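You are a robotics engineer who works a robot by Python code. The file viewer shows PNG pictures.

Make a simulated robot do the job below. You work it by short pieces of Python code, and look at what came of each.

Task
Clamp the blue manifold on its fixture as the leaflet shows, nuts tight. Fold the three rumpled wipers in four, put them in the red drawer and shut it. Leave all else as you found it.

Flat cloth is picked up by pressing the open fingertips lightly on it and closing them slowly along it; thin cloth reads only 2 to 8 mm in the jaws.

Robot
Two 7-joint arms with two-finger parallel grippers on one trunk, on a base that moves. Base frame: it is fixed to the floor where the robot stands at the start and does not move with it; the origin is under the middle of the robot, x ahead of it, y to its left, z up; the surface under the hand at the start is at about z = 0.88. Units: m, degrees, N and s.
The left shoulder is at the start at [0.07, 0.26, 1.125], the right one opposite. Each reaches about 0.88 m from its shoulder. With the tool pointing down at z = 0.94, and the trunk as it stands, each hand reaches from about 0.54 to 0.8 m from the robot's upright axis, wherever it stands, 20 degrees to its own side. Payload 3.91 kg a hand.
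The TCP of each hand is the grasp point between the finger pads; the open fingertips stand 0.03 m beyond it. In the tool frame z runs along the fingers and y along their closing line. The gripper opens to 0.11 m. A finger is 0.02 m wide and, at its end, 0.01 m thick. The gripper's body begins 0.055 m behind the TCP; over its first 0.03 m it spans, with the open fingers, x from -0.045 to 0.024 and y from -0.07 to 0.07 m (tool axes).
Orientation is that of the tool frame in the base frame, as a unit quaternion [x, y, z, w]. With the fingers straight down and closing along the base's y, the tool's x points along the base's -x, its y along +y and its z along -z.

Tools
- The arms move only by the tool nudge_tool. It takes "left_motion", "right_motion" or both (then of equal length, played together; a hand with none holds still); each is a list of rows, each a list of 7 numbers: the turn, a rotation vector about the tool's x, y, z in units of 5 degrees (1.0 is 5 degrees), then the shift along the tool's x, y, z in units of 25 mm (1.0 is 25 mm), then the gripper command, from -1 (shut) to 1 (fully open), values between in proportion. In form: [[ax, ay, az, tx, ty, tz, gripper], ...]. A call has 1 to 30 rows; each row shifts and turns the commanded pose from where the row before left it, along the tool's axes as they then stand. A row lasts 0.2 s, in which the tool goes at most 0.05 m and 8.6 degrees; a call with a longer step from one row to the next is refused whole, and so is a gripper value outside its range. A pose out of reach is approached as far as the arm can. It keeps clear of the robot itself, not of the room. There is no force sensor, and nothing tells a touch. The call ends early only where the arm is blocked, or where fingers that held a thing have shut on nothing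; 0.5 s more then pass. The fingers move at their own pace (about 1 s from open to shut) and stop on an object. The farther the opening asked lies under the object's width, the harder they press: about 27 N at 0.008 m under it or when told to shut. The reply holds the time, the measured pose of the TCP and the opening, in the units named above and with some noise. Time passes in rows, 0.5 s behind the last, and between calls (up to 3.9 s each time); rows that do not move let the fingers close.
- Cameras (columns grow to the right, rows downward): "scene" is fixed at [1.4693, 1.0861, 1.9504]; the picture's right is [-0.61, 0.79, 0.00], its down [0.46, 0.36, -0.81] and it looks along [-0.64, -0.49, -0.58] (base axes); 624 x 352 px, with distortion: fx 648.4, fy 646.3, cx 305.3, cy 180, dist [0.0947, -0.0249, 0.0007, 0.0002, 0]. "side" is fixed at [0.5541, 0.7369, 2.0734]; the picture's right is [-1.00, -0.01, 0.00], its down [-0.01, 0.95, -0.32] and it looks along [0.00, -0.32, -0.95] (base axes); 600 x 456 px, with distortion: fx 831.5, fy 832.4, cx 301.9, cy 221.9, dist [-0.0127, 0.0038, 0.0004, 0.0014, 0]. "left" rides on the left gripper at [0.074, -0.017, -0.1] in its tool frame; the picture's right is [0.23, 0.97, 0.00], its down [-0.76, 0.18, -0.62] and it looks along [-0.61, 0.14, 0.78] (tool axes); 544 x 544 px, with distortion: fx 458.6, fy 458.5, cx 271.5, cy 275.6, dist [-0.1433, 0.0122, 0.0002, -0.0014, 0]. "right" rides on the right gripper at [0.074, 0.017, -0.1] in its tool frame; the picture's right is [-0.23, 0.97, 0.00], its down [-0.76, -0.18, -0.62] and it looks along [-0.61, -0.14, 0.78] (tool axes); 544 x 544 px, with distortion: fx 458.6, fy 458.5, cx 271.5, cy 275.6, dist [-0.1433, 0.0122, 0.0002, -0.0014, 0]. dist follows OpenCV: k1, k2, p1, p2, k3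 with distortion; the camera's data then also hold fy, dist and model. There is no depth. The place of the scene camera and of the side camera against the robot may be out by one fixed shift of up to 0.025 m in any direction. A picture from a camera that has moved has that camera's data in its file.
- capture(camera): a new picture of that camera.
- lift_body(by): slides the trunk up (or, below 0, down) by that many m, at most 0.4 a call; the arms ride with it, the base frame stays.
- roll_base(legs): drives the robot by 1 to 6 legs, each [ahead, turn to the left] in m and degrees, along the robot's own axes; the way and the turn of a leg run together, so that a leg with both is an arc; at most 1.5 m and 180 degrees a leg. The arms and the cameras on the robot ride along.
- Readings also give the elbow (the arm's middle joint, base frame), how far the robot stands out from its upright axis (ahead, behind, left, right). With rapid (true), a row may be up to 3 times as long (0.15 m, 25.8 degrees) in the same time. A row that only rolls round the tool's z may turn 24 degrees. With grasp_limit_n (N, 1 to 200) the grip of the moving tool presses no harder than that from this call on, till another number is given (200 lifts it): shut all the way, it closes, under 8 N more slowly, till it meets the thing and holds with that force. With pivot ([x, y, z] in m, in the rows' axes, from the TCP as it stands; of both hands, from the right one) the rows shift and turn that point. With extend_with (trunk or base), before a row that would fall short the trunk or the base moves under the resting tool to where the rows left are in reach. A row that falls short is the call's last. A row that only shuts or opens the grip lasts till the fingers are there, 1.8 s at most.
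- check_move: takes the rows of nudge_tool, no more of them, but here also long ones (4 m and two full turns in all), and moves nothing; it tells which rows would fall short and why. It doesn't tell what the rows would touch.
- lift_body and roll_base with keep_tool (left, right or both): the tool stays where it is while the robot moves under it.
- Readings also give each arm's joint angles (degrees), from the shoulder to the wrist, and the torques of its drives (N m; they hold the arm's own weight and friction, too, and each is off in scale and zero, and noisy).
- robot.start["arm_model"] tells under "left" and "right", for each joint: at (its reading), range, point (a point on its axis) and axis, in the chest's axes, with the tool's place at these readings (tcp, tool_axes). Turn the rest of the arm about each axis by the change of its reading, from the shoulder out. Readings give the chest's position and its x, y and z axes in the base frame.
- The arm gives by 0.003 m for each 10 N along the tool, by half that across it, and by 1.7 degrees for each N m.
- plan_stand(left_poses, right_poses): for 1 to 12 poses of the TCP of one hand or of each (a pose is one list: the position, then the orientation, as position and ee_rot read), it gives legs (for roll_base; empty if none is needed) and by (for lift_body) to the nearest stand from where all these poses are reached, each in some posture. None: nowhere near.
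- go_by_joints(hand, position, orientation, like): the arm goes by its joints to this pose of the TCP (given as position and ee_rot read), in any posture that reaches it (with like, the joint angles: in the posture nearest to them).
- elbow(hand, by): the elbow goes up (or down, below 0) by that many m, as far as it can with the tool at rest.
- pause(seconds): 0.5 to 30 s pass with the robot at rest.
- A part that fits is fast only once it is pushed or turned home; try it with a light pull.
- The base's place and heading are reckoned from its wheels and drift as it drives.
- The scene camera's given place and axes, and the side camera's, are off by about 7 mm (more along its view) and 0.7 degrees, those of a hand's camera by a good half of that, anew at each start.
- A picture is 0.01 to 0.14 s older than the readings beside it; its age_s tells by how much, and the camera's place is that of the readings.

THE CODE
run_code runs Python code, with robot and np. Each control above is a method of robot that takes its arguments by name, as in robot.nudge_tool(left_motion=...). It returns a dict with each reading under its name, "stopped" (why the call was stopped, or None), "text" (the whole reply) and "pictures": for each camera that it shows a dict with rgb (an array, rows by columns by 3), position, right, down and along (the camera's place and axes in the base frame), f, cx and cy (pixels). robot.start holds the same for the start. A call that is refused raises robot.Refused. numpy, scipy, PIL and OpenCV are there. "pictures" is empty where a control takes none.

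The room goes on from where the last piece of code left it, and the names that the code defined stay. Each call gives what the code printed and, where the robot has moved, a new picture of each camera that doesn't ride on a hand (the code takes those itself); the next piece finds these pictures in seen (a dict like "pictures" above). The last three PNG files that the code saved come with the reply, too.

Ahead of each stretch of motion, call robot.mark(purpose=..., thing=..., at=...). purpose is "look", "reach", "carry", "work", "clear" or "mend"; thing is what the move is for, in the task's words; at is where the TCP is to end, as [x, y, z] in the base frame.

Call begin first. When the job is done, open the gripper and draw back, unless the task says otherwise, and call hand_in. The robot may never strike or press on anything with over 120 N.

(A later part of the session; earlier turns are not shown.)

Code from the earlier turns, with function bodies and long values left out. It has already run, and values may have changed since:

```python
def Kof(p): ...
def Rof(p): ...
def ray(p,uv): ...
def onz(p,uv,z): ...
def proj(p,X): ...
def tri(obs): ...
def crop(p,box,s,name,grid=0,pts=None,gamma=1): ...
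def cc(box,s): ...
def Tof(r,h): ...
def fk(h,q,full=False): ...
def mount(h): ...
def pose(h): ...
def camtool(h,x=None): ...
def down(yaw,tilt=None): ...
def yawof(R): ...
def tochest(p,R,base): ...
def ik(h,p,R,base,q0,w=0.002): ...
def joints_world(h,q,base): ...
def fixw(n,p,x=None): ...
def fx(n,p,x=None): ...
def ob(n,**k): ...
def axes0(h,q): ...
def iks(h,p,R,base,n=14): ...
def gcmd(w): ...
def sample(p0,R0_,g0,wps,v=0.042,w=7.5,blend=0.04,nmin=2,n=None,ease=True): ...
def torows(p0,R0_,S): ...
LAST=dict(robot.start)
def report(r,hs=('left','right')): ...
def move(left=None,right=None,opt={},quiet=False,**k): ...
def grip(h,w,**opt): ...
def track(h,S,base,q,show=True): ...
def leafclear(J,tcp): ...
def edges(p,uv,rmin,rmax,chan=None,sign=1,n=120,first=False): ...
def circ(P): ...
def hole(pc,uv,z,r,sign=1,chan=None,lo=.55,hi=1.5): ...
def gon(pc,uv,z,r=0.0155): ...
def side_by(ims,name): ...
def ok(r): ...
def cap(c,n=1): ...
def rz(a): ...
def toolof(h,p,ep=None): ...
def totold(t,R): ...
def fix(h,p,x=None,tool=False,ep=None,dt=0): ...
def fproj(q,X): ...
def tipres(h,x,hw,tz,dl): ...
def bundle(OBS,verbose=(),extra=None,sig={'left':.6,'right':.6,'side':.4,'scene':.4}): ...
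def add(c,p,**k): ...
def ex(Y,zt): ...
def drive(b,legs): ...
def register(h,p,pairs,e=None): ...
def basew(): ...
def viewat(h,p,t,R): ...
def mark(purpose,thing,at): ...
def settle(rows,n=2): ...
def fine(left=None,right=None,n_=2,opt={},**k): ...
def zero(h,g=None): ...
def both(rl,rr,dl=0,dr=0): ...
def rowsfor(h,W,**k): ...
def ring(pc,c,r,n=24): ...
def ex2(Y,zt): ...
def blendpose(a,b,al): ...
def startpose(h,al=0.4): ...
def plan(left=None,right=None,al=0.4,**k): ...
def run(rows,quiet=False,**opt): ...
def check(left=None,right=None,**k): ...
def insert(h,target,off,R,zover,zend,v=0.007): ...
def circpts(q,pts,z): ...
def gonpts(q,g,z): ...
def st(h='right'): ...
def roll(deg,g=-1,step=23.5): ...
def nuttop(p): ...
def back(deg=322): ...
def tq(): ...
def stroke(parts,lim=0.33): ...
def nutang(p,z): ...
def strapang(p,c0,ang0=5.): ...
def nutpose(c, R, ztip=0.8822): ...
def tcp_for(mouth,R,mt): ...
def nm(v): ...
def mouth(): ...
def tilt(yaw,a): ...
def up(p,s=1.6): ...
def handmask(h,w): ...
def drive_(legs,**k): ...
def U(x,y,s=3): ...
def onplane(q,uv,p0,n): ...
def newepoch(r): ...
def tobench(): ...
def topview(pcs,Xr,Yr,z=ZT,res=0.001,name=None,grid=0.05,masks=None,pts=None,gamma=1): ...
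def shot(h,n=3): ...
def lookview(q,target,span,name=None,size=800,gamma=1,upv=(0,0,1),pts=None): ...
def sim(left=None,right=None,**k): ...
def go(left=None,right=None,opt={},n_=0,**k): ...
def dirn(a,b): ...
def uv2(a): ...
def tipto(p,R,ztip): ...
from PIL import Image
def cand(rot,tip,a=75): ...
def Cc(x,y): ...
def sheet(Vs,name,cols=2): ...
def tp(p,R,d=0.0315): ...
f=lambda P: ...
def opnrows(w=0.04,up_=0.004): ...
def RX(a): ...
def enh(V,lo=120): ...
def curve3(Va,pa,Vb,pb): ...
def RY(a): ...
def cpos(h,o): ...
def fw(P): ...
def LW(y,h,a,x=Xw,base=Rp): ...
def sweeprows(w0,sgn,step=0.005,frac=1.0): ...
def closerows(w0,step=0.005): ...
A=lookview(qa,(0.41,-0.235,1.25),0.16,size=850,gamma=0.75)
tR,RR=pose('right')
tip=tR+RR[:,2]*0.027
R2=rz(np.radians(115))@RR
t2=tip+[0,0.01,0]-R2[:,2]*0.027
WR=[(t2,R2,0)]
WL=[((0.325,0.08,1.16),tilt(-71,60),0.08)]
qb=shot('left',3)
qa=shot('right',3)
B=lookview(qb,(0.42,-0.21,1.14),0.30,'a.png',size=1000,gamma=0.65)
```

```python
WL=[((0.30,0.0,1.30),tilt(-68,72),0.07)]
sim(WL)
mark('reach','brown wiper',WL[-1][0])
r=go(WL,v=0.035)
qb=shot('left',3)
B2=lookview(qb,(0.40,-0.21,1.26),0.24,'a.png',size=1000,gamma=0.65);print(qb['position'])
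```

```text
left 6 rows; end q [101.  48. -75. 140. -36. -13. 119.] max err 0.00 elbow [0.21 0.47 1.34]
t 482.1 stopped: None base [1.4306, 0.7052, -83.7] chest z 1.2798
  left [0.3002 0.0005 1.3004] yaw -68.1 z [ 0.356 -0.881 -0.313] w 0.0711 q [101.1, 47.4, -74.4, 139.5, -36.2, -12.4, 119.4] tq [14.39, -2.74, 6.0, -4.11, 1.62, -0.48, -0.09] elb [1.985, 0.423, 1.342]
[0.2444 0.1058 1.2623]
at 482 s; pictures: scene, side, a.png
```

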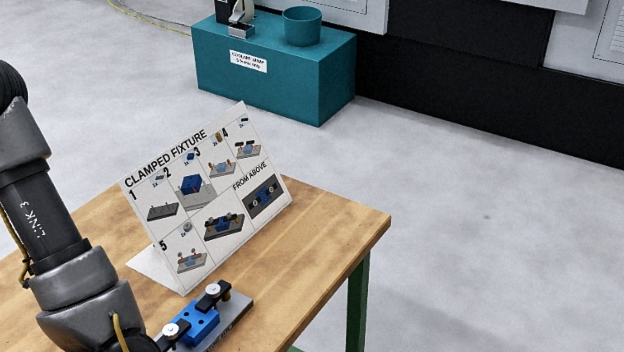

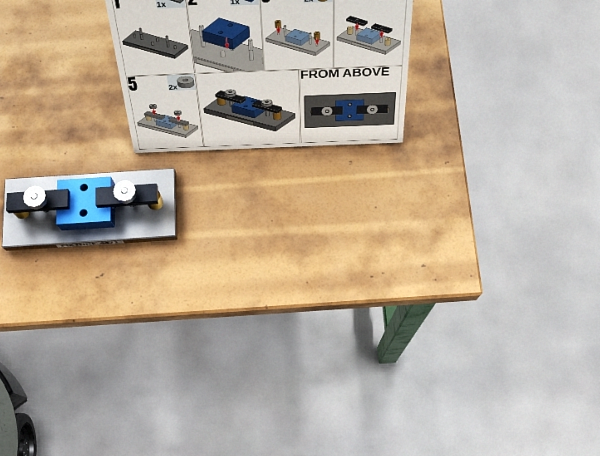

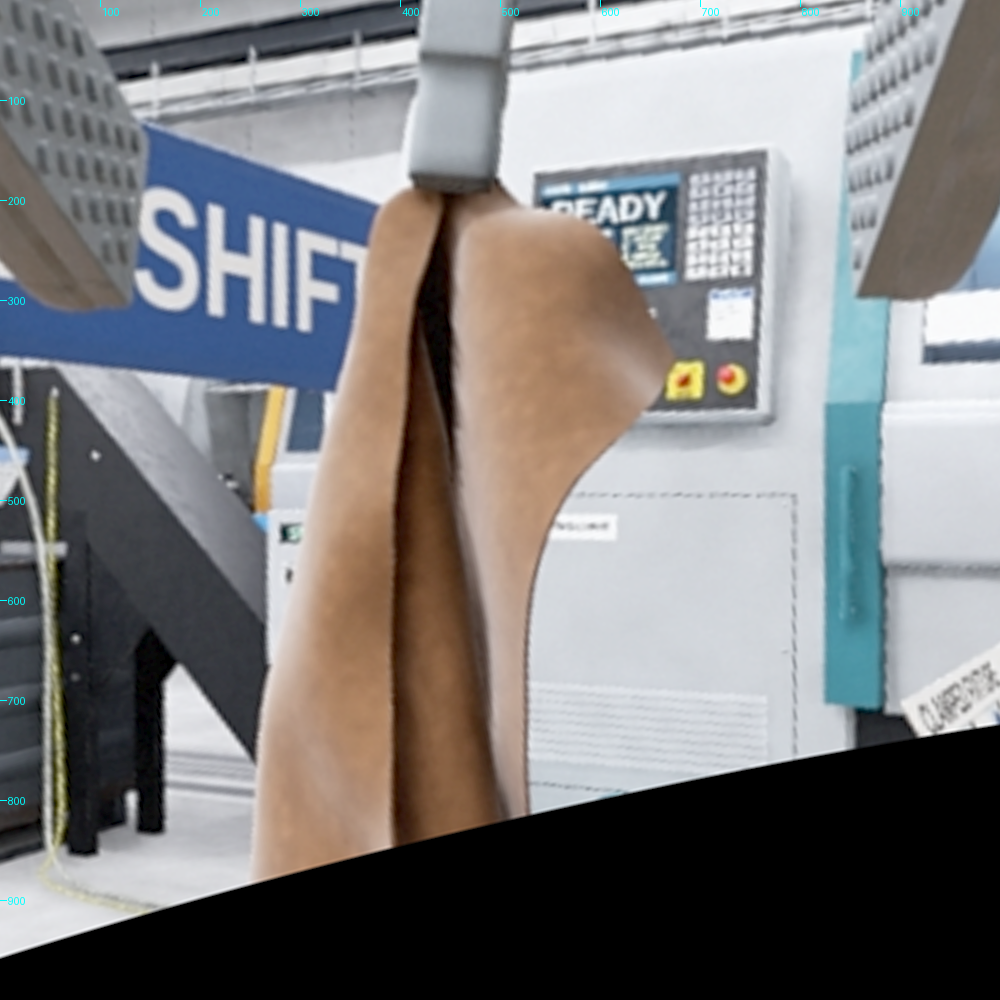

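```python
tR0,RR0=pose('right');tip0=tR0+RR0[:,2]*0.027
Z=rz(np.radians(-80));R2=Z@RR0;tip2=tip0+[0.01,-0.005,0.015];t2=tip2-R2[:,2]*0.027
sim(None,[(t2,R2,0)])
mark('work','brown wiper',t2)
r=go(None,[(t2,R2,0)],w=6.5)
robot.pause(seconds=2.0)
qb=shot('left',1);qa=shot('right',1)
B3=lookview(qb,(0.41,-0.19,1.28),0.2,size=850,gamma=0.65);A3=lookview(qa,(0.41,-0.18,1.29),0.16,size=850,gamma=0.65)
sheet([B3,A3],'a.png')
```

```text
right 13 rows; end q [ 145.   13. -118.   79.  -82.   45.   25.] max err 0.00 elbow [ 0.17 -0.37  1.58]
t 485.2 stopped: None base [1.4306, 0.7052, -83.7] chest z 1.2787
  right [ 0.421  -0.2174  1.3803] yaw 124.0 z [ 0.198  0.021 -0.98 ] w 0.002 q [148.1, 11.6, -125.5, 81.0, -74.1, 49.0, 28.2] tq [16.46, -1.85, 3.5, -5.72, 0.14, -0.24, 0.12] elb [1.154, 0.39, 1.588]
at 488 s; pictures: scene, side, a.png
```

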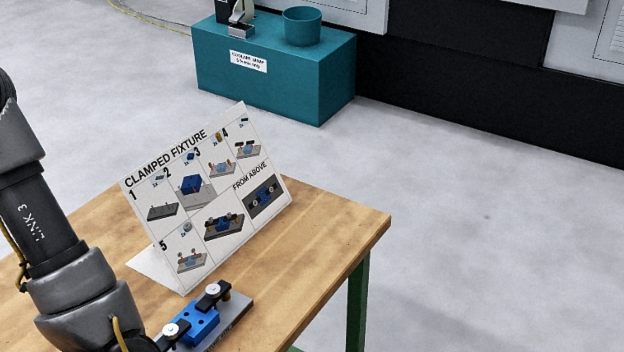

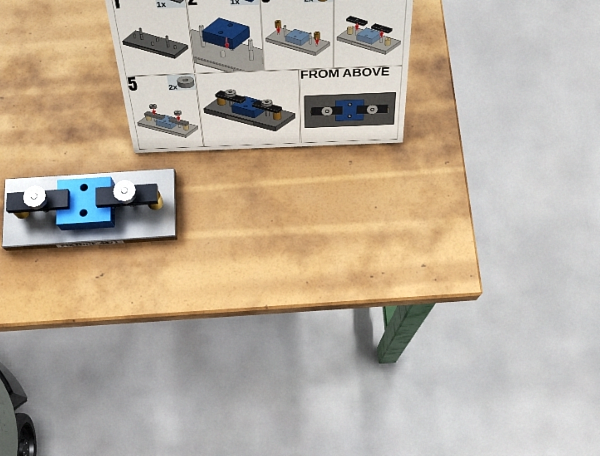

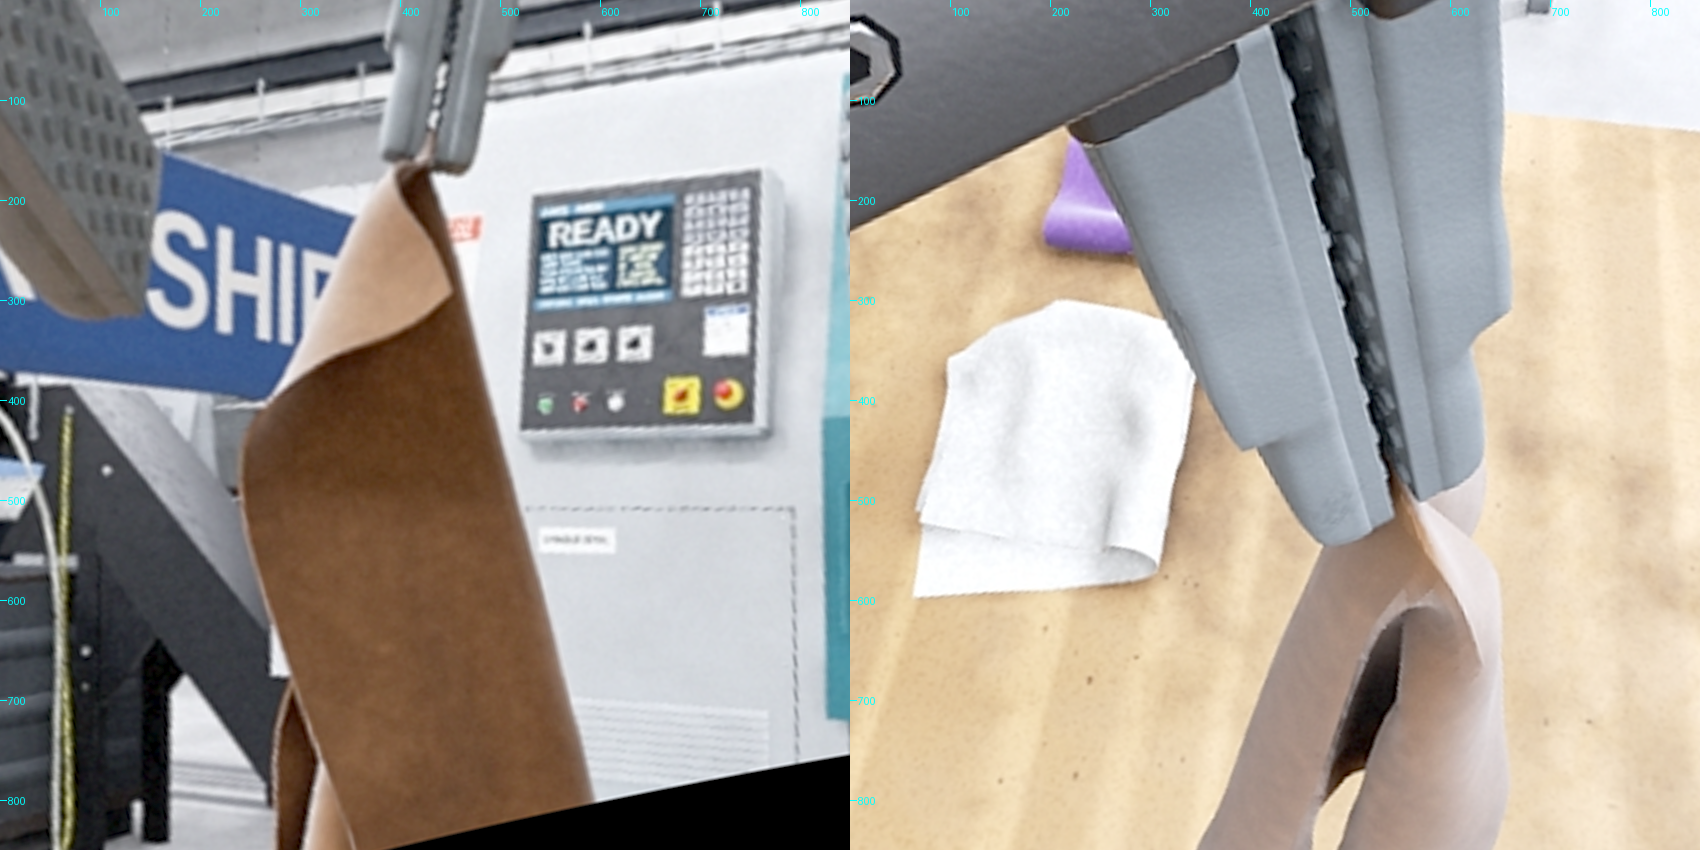

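```python
tR1,RR1=pose('right');M=RR1@RR0.T
def moved(V,M,t0,t1):
    W=dict(V);W['position']=t1+M@(np.array(V['position'])-t0)
    for k in ('right','down','along'): W[k]=M@np.array(V[k])
    return W
B2m=moved(B2,M,tR0,tR1)
Cb,e=tri([(B3,(452,292)),(B2m,(678,372))]);print(Cb,e)
E1=curve3(B3,[(443,262),(430,235),(412,210)],B2m,[(678,372),(660,330),(635,285),(605,238),(585,220),(540,212)])
E2=curve3(B3,[(425,318),(385,340),(330,362),(280,395)],B2m,[(678,372),(660,400),(620,435),(580,478),(545,530),(528,600)])
P=np.vstack([Cb,E1[:2],E2[:2]]);n=np.linalg.svd(P-P.mean(0))[2][2];print('normal',n,'upper edge',(E1[1]-Cb)/np.linalg.norm(E1[1]-Cb),'lower edge',(E2[1]-Cb)/np.linalg.norm(E2[1]-Cb))
```

```text
[ 0.3925 -0.1708  1.3069] [0.0008, 0.0008]
(443, 262) [ 0.3961 -0.1732  1.3149] 0.0001
(430, 235) [ 0.4004 -0.1751  1.3217] 0.0
(412, 210) [ 0.4058 -0.1764  1.3281] 0.0001
(425, 318) [ 0.3987 -0.1698  1.3023] 0.0
(385, 340) [ 0.4078 -0.1679  1.2978] 0.0
(330, 362) [ 0.4207 -0.1654  1.2933] 0.0
(280, 395) [ 0.4341 -0.1652  1.2863] 0.0
normal [ 0.0234 -0.961  -0.2756] upper edge [ 0.4569 -0.2446  0.8552] lower edge [ 0.848   0.1619 -0.5046]
at 488 s; pictures: none, as the robot has not moved
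```

```python
tip1=tR1+RR1[:,2]*0.027
Z=rz(np.radians(-73));R2=Z@RR1;tip2=tip1+[0.0,0.0,0.0];t2=tip2-R2[:,2]*0.027
c=tip2+Z@(Cb-tip1);ue=Z@np.array([0.457,-0.245,0.855]);le=Z@np.array([0.848,0.162,-0.505])
x0=-ue/np.linalg.norm(ue);z0=le-x0*(le@x0);z0/=np.linalg.norm(z0);Rg=np.c_[x0,np.cross(z0,x0),z0]@RY(-8)
g=c-Rg[:,0]*0.011+Rg[:,2]*(0.017-0.0315);print(c,Rg[:,2],Rg[:,1])
WL=[(g-Rg[:,2]*0.085,Rg,0.036)]
sim(WL+[(g,Rg,0.03)],[(t2,R2,0)])
mark('reach','brown wiper',g)
r=go(WL,[(t2,R2,0)],w=6.5)
S=[]
for s in (1.5,1.0):
    robot.pause(seconds=s);S.append(lookview(shot('left',1),c,0.10,size=600,pts=[c],gamma=0.65,upv=-Rg[:,0]))
S.append(lookview(shot('right',1),c,0.10,size=600,pts=[c],gamma=0.65))
sheet(S,'a.png',3)
```

```text
[ 0.4606 -0.1707  1.3069] [ 0.3779 -0.8719 -0.3115] [0.9128 0.2946 0.2828]
left 12 rows; end q [101.  18. -80.  98. -32.  -8.  89.] max err 0.00 elbow [0.3  0.29 1.36]
right 12 rows; end q [ 147.   -6. -142.   66.  -84.   63.   82.] max err 0.00 elbow [ 0.17 -0.26  1.58]
t 491.2 stopped: None base [1.4306, 0.7052, -83.7] chest z 1.2792
  left [ 0.4219 -0.0881  1.3478] yaw -111.5 z [ 0.379 -0.871 -0.311] w 0.0365 q [103.9, 29.0, -77.4, 109.4, -35.5, -5.8, 93.6] tq [19.13, -0.81, 7.34, -2.8, 1.82, -0.51, -0.07] elb [1.891, 0.349, 1.369]
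  right [ 0.4245 -0.2111  1.3803] yaw 51.1 z [ 0.077 -0.182 -0.98 ] w 0.002 q [149.0, -6.0, -145.5, 69.1, -76.7, 65.6, 87.0] tq [17.87, 2.64, 0.43, -6.09, -0.07, -0.26, 0.05] elb [1.261, 0.401, 1.587]
at 495 s; pictures: scene, side, a.png
```

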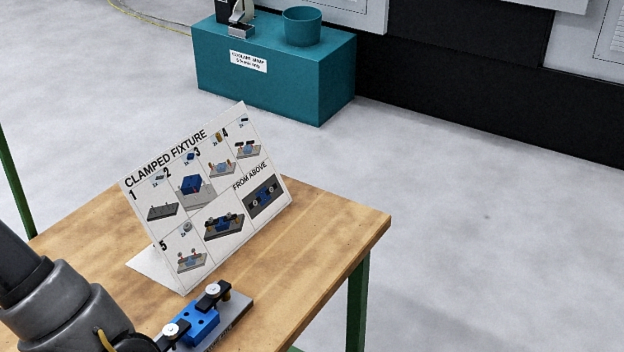

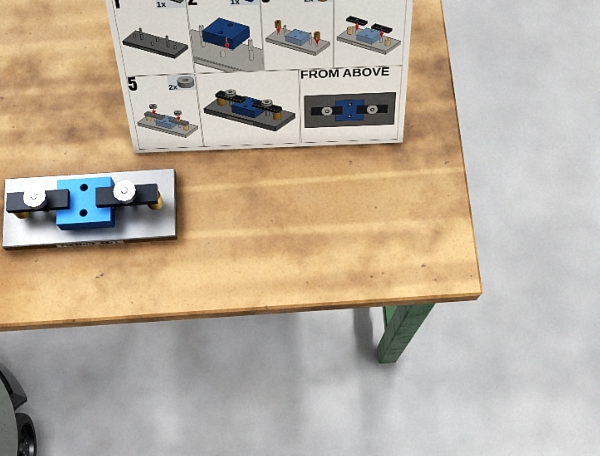

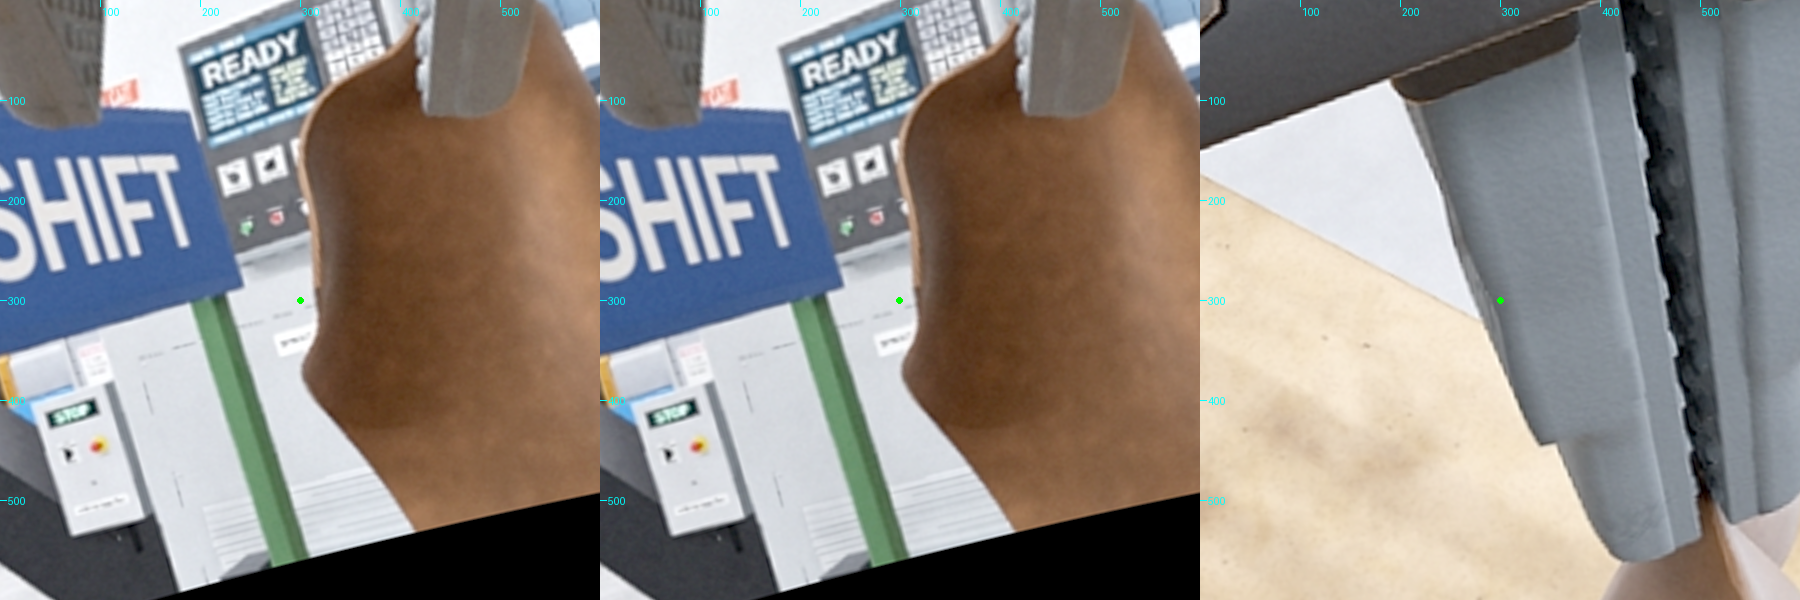

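```python
V=S[1];d=ray(V,(317,288))[0];c2=V['position']+d*np.linalg.norm(c-V['position'])
g=c2-Rg[:,0]*0.010+Rg[:,2]*(0.018-0.0315)
mark('reach','brown wiper',g)
rows,_=plan([(g-Rg[:,2]*0.03,Rg,0.03),(g,Rg,0.028)],None,v=0.02,blend=0.01)
r=run({'left':rows['left']+[[0,0,0,0,0,0.004,gcmd(0.026)],[0,0,0,0,0,0,-1]]})
qb=shot('left',2);V1=lookview(qb,c2,0.08,'a.png',size=700,gamma=0.65,upv=-Rg[:,0])
```

```text
t 497.3 stopped: None base [1.4306, 0.7052, -83.7] chest z 1.2789
  left [ 0.4513 -0.1635  1.3211] yaw -111.5 z [ 0.377 -0.872 -0.311] w 0.002 q [101.2, 17.5, -80.3, 98.4, -32.2, -8.6, 88.9] tq [20.36, 0.18, 7.74, -2.29, 1.9, -0.43, -0.13] elb [1.822, 0.313, 1.356]
at 498 s; pictures: scene, side, a.png
```

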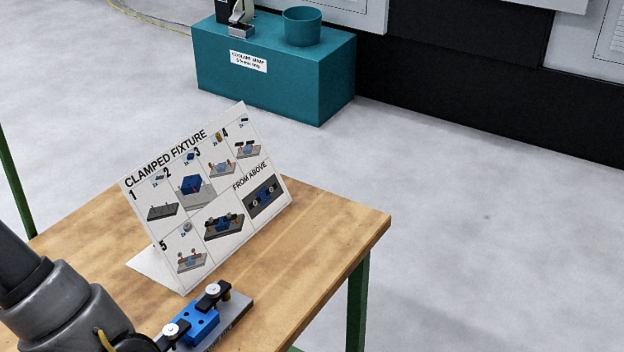

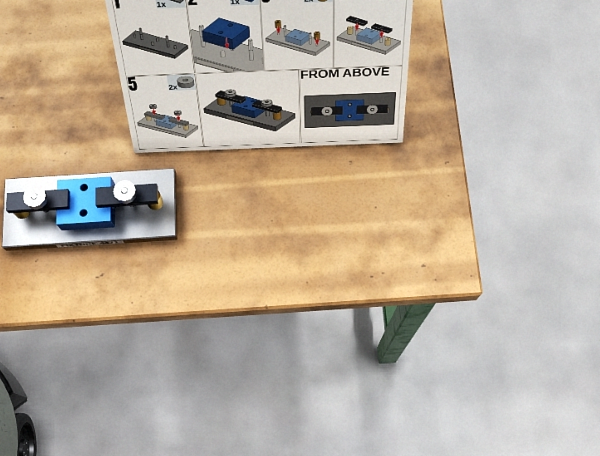

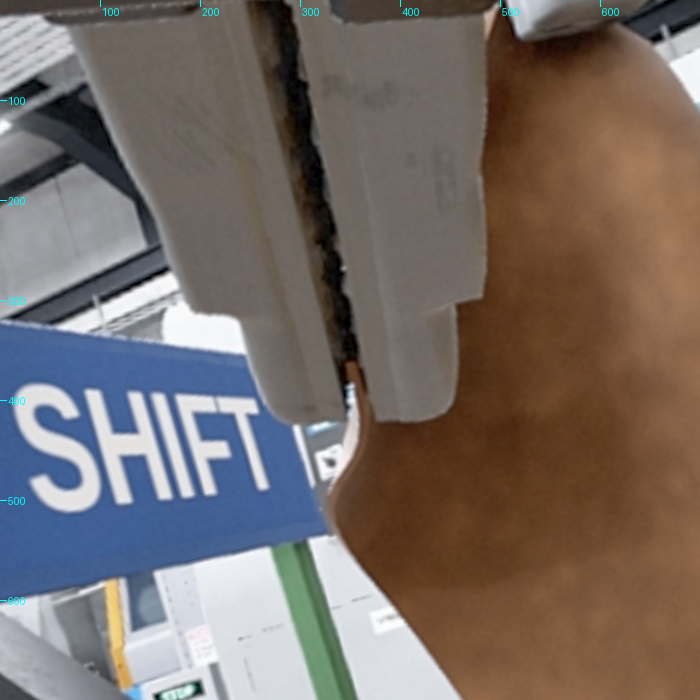

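```python
mark('clear','brown wiper',(0.32,-0.23,1.19))
run({'right':[[0,0,0,0,0,-0.1,gcmd(0.03)],[0,0,0,0,0,-0.3,gcmd(0.04)]]},quiet=True)
Rt=RY(-16)@tilt(-90,-18)
WL=[((0.44,-0.07,1.36),RY(-10)@tilt(-80,35),0),((0.41,0.07,1.385),Rt,0)]
WR=[((0.39,-0.31,1.37),tilt(60,25),0.06),((0.315,-0.25,1.19),tilt(73,47),0.09)]
sim(WL,WR)
mark('work','brown wiper',WL[-1][0])
r=go(WL,WR,v=0.035)
robot.pause(seconds=3)
qb=shot('left',1);qa=shot('right',1)
sheet([up(qb,1.6),up(qa,1.6)],'a.png')
```

```text
left 14 rows; end q [ 150.   -6. -129.   75.  -84.   47.   60.] max err 0.00 elbow [0.15 0.14 1.59]
right 14 rows; end q [ 127.   61. -118.  133.  -34.   14.   99.] max err 0.00 elbow [ 0.12 -0.63  1.39]
t 504.8 stopped: None base [1.4306, 0.7052, -83.7] chest z 1.2795
  left [0.4104 0.0699 1.3847] yaw -84.8 z [ 0.262  0.308 -0.915] w 0.002 q [153.1, -7.9, -135.8, 77.9, -75.0, 51.5, 64.6] tq [13.98, 5.59, 0.45, -7.05, -0.36, -0.58, -0.14] elb [1.647, 0.469, 1.601]
  right [ 0.3147 -0.2496  1.1912] yaw 72.7 z [ 0.215  0.697 -0.684] w 0.0887 q [126.6, 61.6, -117.4, 132.9, -34.2, 13.8, 99.0] tq [12.86, -9.28, 6.78, -2.15, 1.54, -0.1, 0.1] elb [0.882, 0.402, 1.39]
at 511 s; pictures: scene, side, a.png
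```

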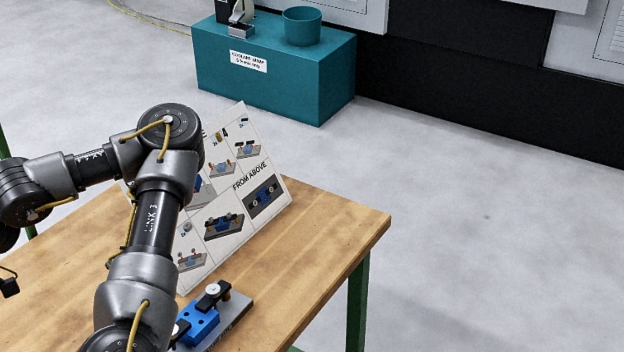

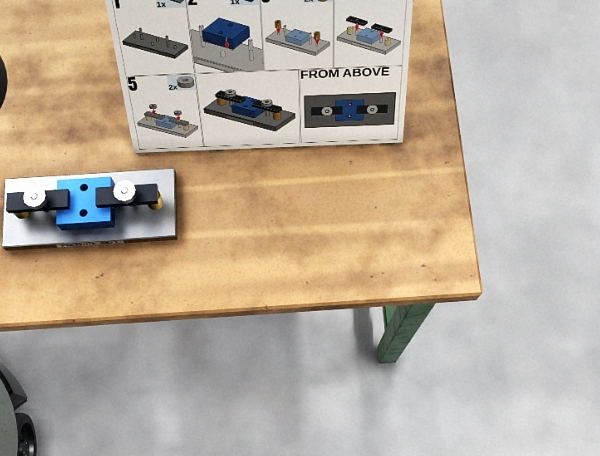

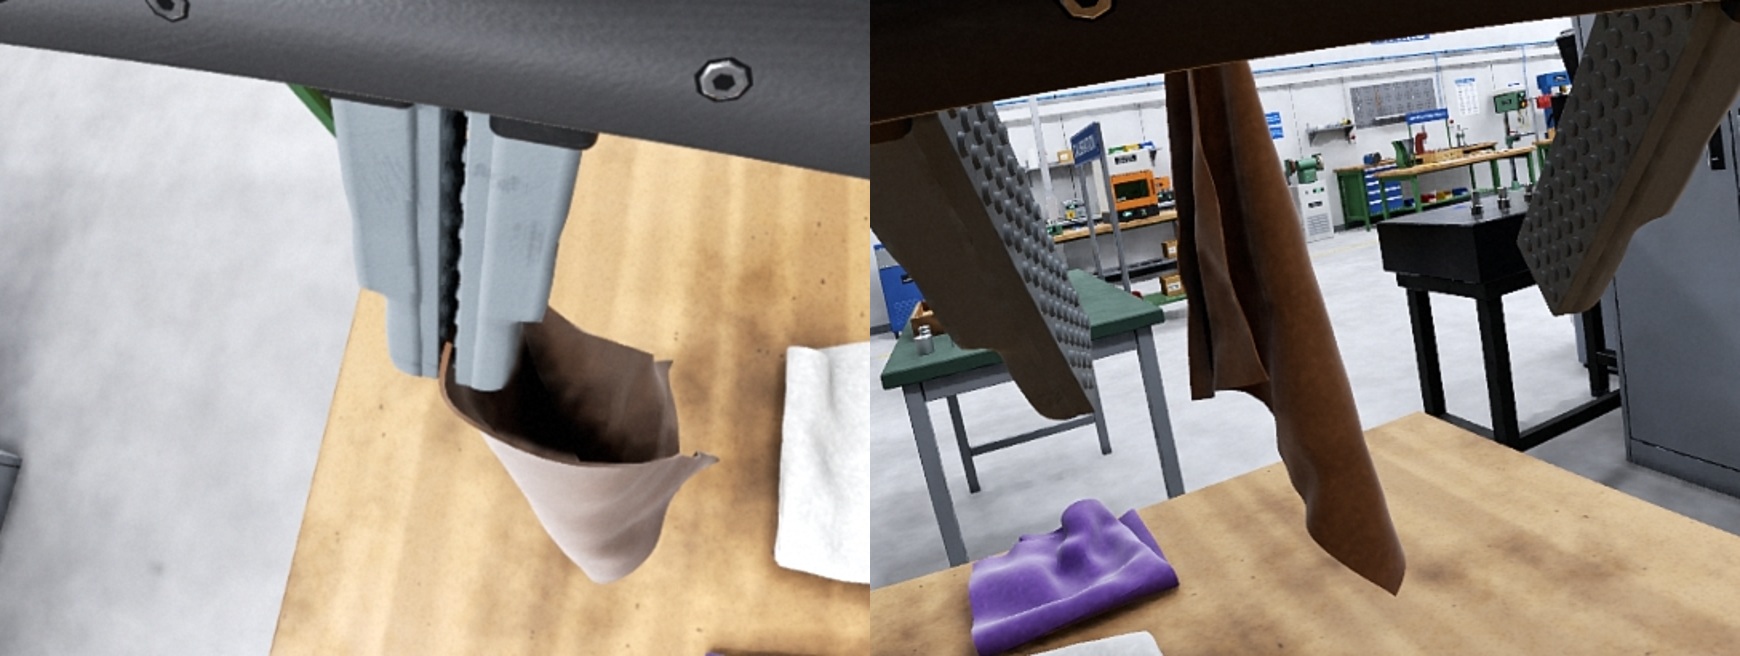

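```python
A=lookview(qb,(0.38,0.06,1.08),0.20,size=850,gamma=0.65);B=lookview(qa,(0.39,0.06,1.12),0.22,size=850,gamma=0.55)
sheet([A,B],'a.png')
```

```text
at 511 s; pictures: a.png
```

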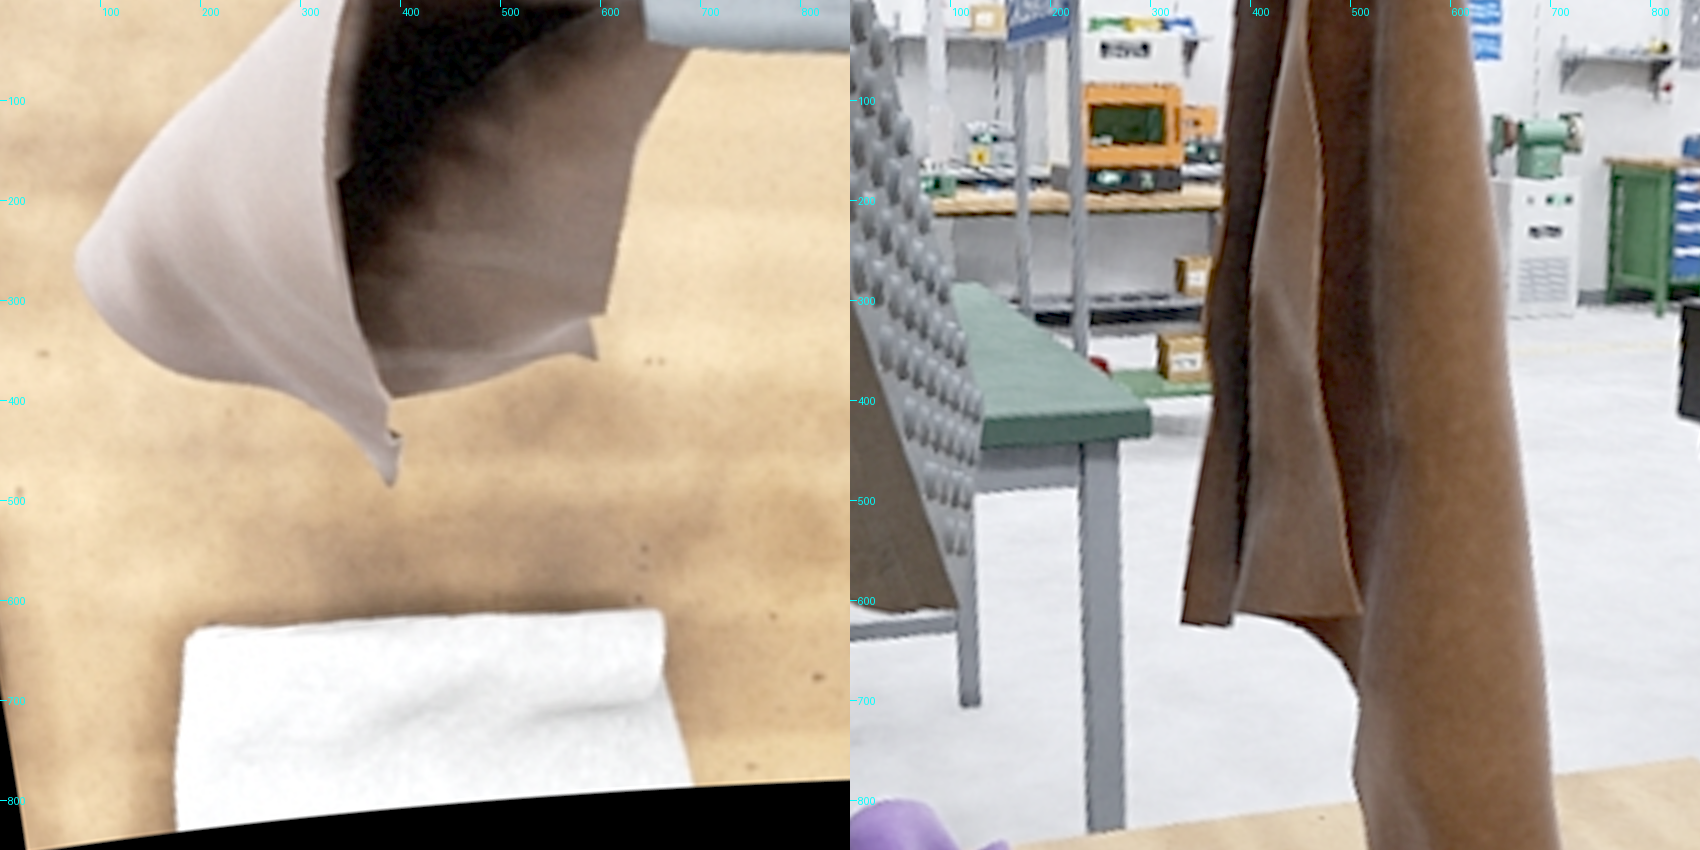

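```python
for a,b in [((597,360),(512,612)),((605,312),(512,612)),((390,487),(333,622)),((400,398),(385,613))]: print(a,b,tri([(A,a),(B,b)]))
E1=curve3(B,[(495,530),(478,450),(467,380),(470,250),(465,130)],A,[(597,360),(590,320),(605,312),(620,230),(637,145),(690,52)])
t,R=pose('left');print(t+R[:,2]*0.0145)
B4=lookview(qa,(0.41,0.06,1.04),0.26,size=850,gamma=0.55);A4=lookview(qb,(0.395,0.04,1.07),0.08,size=850,gamma=0.6);sheet([A4,B4],'a.png')
```

```text
(597, 360) (512, 612) (array([0.3973, 0.0184, 1.081 ]), [0.0018, 0.0018])
(605, 312) (512, 612) (array([0.4032, 0.0183, 1.0813]), [0.0039, 0.0039])
(390, 487) (333, 622) (array([0.366 , 0.0669, 1.0671]), [0.0006, 0.0006])
(400, 398) (385, 613) (array([0.3838, 0.0655, 1.0686]), [0.0031, 0.0031])
(495, 530) [0.3964 0.0235 1.1004] 0.0
(478, 450) [0.3932 0.0274 1.1196] 0.0001
(467, 380) [0.3916 0.0309 1.1362] 0.0
(470, 250) [0.3947 0.0385 1.1669] 0.0001
(465, 130) [0.3951 0.0436 1.1955] 0.0
[0.4144 0.0745 1.3714]
at 512 s; pictures: a.png
```

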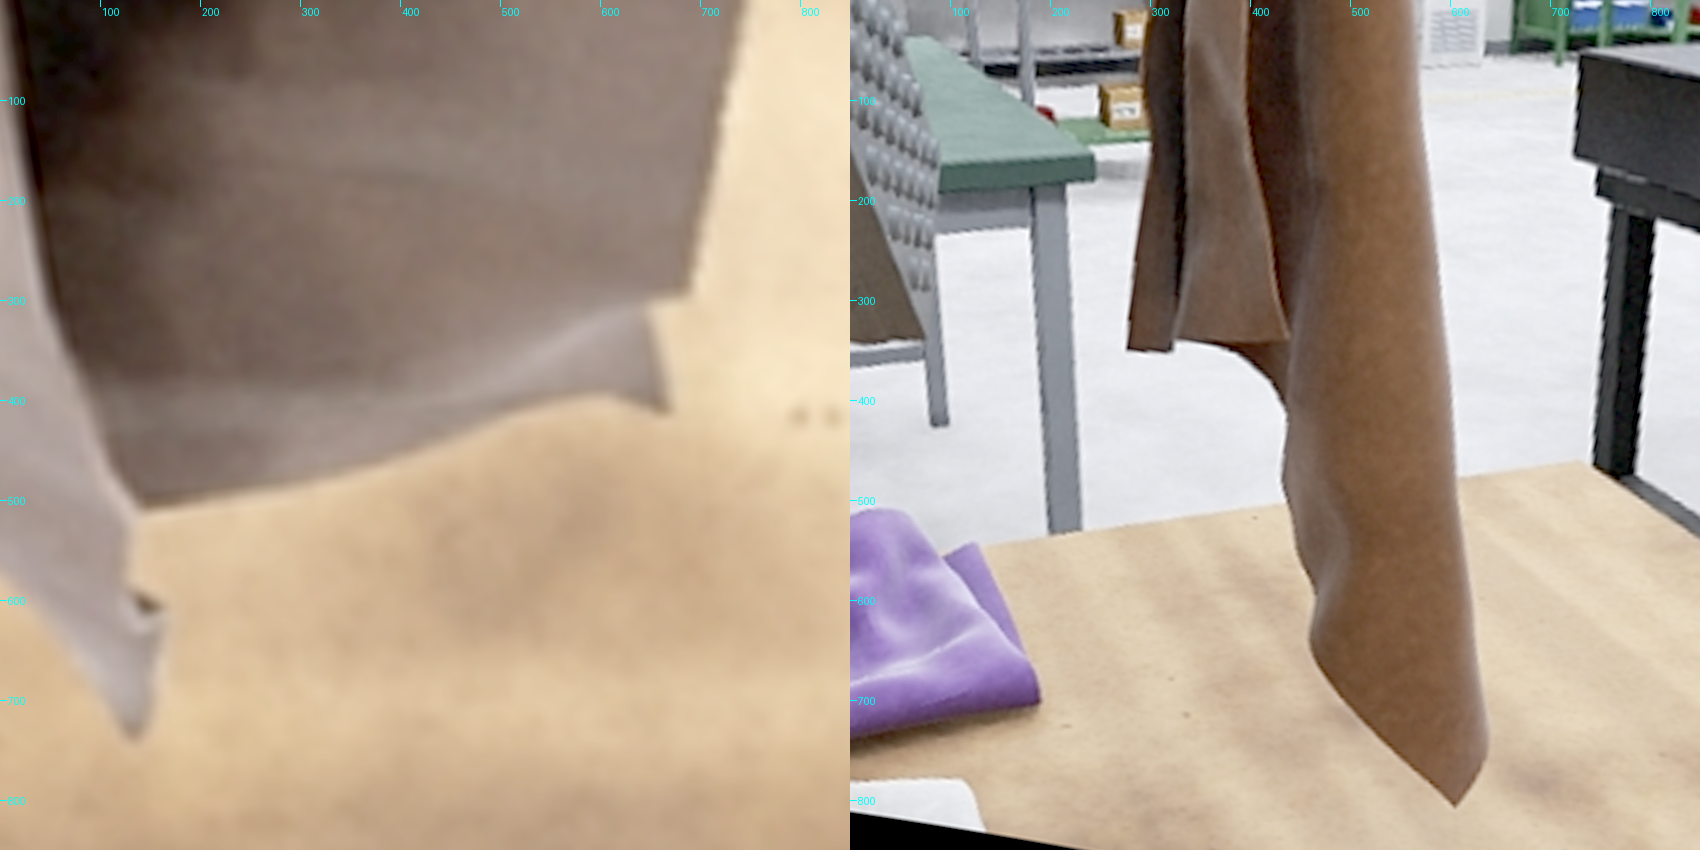

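```python
Ch=np.array([0.3973,0.0184,1.081]);Rg=tilt(86,80)
g=Ch-Rg[:,0]*0.011+Rg[:,2]*(0.016-0.0315)
sim(None,[(g-Rg[:,2]*0.08,Rg,0.04),(g,Rg,0.04)])
mark('reach','brown wiper',g)
r=go(None,[(g-Rg[:,2]*0.08,Rg,0.036)],v=0.035)
S=[]
for s in (0.9,1.0):
    robot.pause(seconds=s);qa=shot('right',1);qb=shot('left',1);S.append((lookview(qa,Ch,0.12,size=600,pts=[Ch],gamma=0.55),lookview(qb,Ch,0.08,size=600,pts=[Ch],gamma=0.6)))
sheet([s[0] for s in S]+[s[1] for s in S],'a.png',2)
```

```text
right 9 rows; end q [  84.   27. -110.  102.    9.    9.   78.] max err 0.00 elbow [ 0.29 -0.46  1.23]
t 513.8 stopped: None base [1.4306, 0.7052, -83.7] chest z 1.2817
  right [ 0.3903 -0.0731  1.1094] yaw 86.7 z [ 0.065  0.982 -0.176] w 0.0357 q [87.0, 38.6, -112.6, 107.9, 9.4, 15.6, 76.9] tq [19.5, -2.12, 8.9, 1.55, 2.13, 0.12, 0.07] elb [1.003, 0.274, 1.254]
at 516 s; pictures: scene, side, a.png
```

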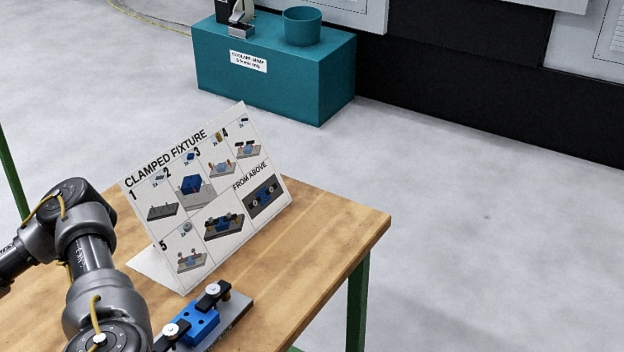

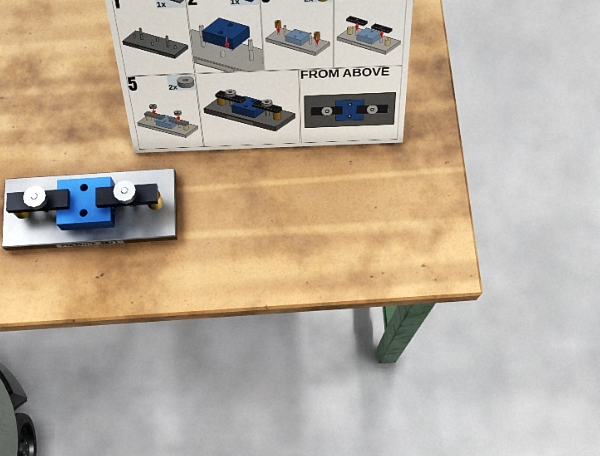

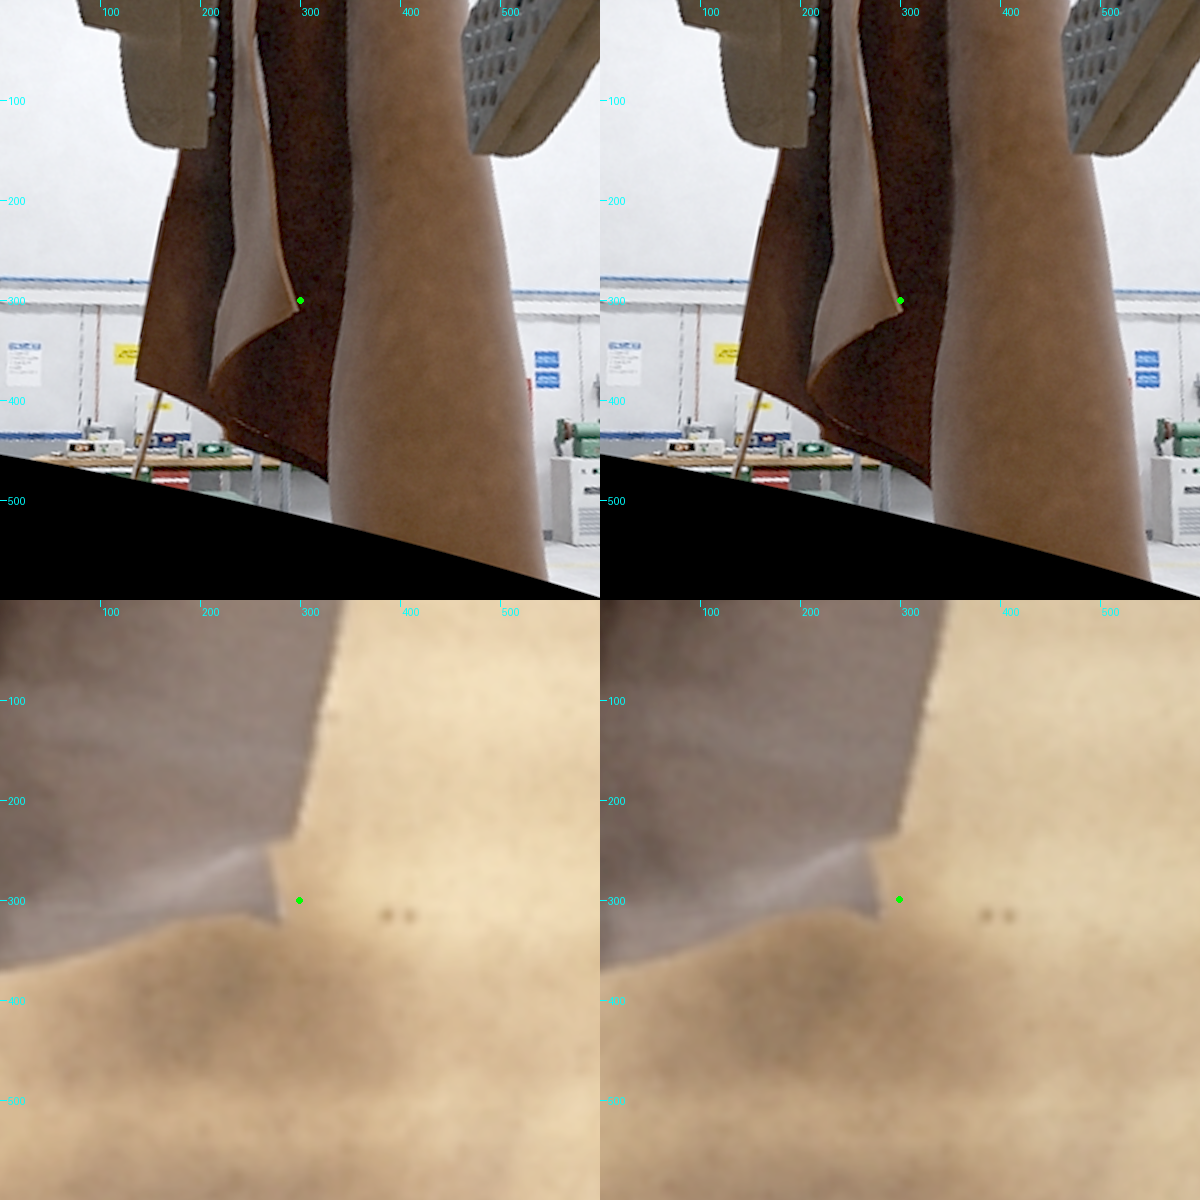

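```python
V,Vl=S[1]
for a,b in [((300,311),(279,320)),((300,311),(298,232))]: print(tri([(V,a),(Vl,b)]))
print('from two right views',tri([(V,(300,311)),(B,(512,612))]))
T=curve3(V,[(352,200),(345,290),(333,400)],B,[(532,200),(535,350),(540,450),(528,540),(515,620),(510,700),(505,770)])
T=curve3(V,[(495,200),(510,290),(528,400)],B,[(640,200),(657,350),(668,450),(680,560),(690,700),(703,830)])
```

```text
(array([0.3962, 0.0205, 1.0788]), [0.0015, 0.0015])
(array([0.402 , 0.0193, 1.0796]), [0.0046, 0.0046])
from two right views (array([0.399 , 0.0213, 1.0797]), [0.0013, 0.0013])
(352, 200) [0.4131 0.0401 1.1071] 0.0
(345, 290) [0.4123 0.0447 1.087 ] 0.0
(333, 400) [0.4095 0.0453 1.0619] 0.0
(495, 200) [ 0.4103 -0.0553  1.085 ] 0.0
(510, 290) [ 0.4155 -0.0468  1.0745] 0.0
(528, 400) [ 0.4202 -0.0407  1.0596] 0.0
at 516 s; pictures: none, as the robot has not moved
```

```python
c2=np.array([0.3972,0.0208,1.079])
g=c2-Rg[:,0]*0.011+Rg[:,2]*(0.017-0.0315)+Rg[:,1]*0.0045
mark('reach','brown wiper',g)
r=go(None,[(g-Rg[:,2]*0.035,Rg,0.024),(g,Rg,0.024)],v=0.016,blend=0.01)
qa=shot('right',1);qb=shot('left',1)
sheet([lookview(qa,c2,0.08,size=600,gamma=0.55),lookview(qb,c2,0.08,size=600,gamma=0.6)],'a.png')
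```

```text
t 517.6 stopped: None base [1.4306, 0.7052, -83.7] chest z 1.2779
  right [0.3913 0.0092 1.0929] yaw 86.5 z [ 0.065  0.982 -0.176] w 0.0238 q [84.3, 27.0, -110.9, 103.0, 10.0, 8.7, 78.0] tq [21.22, -2.34, 8.93, 2.06, 2.03, 0.07, 0.11] elb [1.074, 0.247, 1.232]
at 518 s; pictures: scene, side, a.png
```

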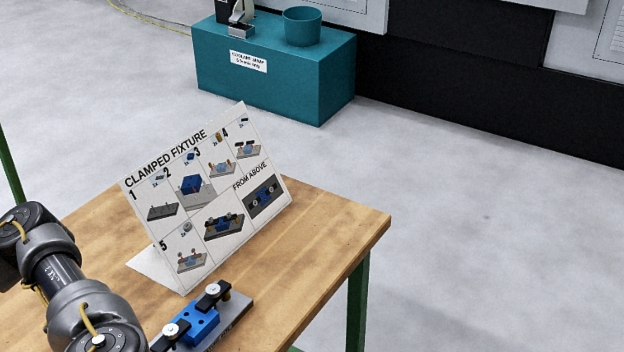

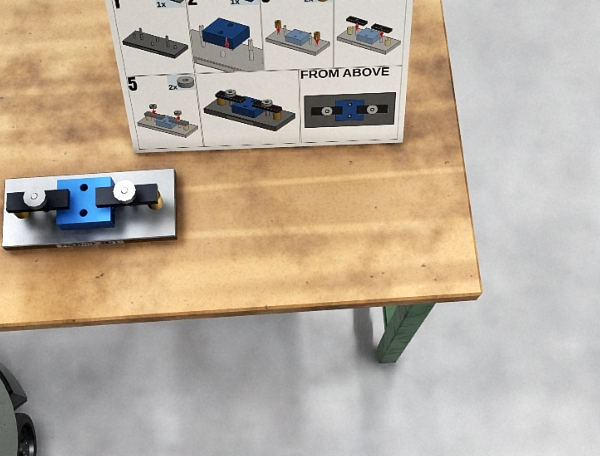

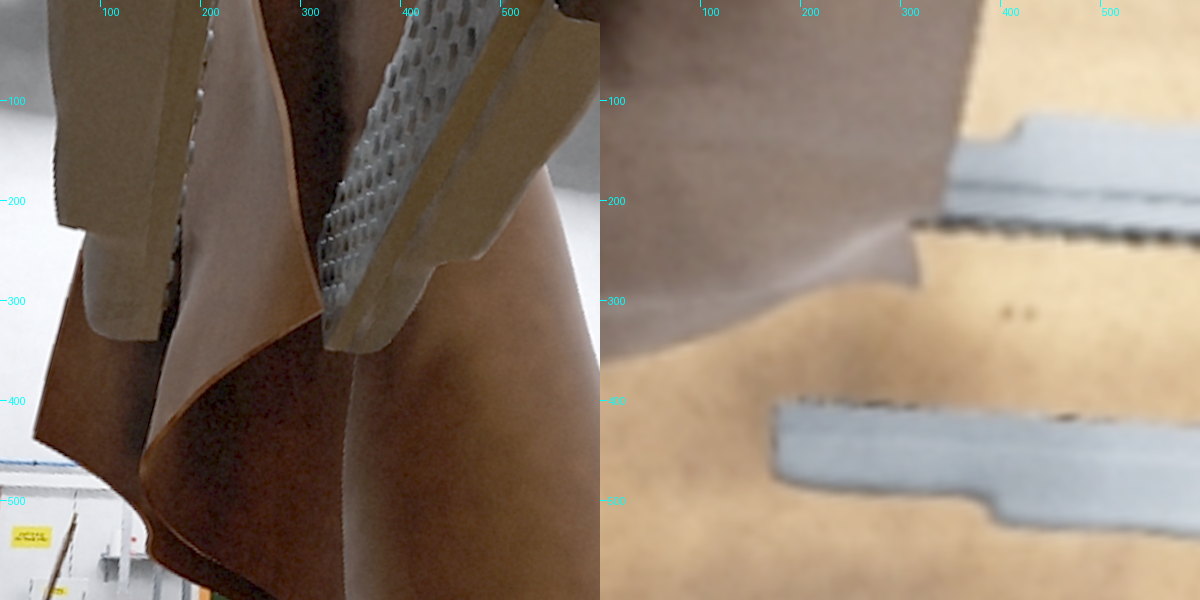

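```python
run({'right':[[0,0,0,0,0,0.04,gcmd(0.018)],[0,0,0,0,0,0,-1]]})
oL=np.array([0.010,0,0.0135]);oR=np.array([0.011,0,0.0145])
print(np.linalg.norm(cpos('left',oL)-cpos('right',oR)))
RLw=tilt(-90,8);RRf=tilt(90,8)
YL,YR=-0.112,-0.412
WL,WR=fw([(0.205,0.335)])
sim(WL,WR,w=5.5);sim(*fw([(0.205,0.335),(0.26,0.29),(0.46,0.115),(0.39,0.09),(0.23,0.03)]))
if LAST['right_grip_width']>0.001:
    mark('work','brown wiper',WR[-1][0])
    r=go(WL,WR,w=5.5,v=0.028)
    robot.pause(seconds=1.5)
    qa=shot('right',1); qb=shot('left',1)
    sheet([up(qb,1.5),up(qa,1.5)],'a.png')
```

```text
t 518.7 stopped: None base [1.4306, 0.7052, -83.7] chest z 1.2779
  right [0.3914 0.0098 1.0927] yaw 86.4 z [ 0.065  0.982 -0.176] w 0.002 q [84.2, 26.9, -110.9, 103.0, 10.0, 8.6, 78.0] tq [20.38, -2.65, 8.84, 1.46, 2.1, 0.17, 0.1] elb [1.075, 0.247, 1.232]
0.303009142526695
left 15 rows; end q [134.  -2. -94. 114. -56.  33. 128.] max err 0.00 elbow [0.21 0.16 1.54]
right 15 rows; end q [ 160.   60. -128.  138.  -75.   42.   76.] max err 0.00 elbow [ 0.04 -0.63  1.47]
left 26 rows; end q [ 100.  -14. -122.  108.  -47.   -5.  118.] max err 0.00 elbow [0.3  0.09 1.32]
right 26 rows; end q [ 108.   57. -142.  131.  -47.  -11.   63.] max err 0.00 elbow [ 0.17 -0.62  1.32]
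t 524.8 stopped: None base [1.4306, 0.7052, -83.7] chest z 1.2788
  left [ 0.2041 -0.1205  1.2274] yaw -89.7 z [ 0.002 -0.138 -0.99 ] w 0.002 q [133.3, -2.1, -92.7, 114.1, -57.3, 32.2, 127.9] tq [12.96, 5.56, 4.6, -5.45, 0.18, -0.02, -0.18] elb [1.684, 0.386, 1.536]
  right [ 0.2048 -0.4041  1.2269] yaw 89.8 z [-0.004  0.143 -0.99 ] w 0.002 q [155.8, 61.7, -122.1, 138.0, -78.8, 42.1, 75.3] tq [8.89, -14.12, 5.76, -3.54, 0.24, -0.07, 0.11] elb [0.874, 0.476, 1.457]
at 528 s; pictures: scene, side, a.png
```

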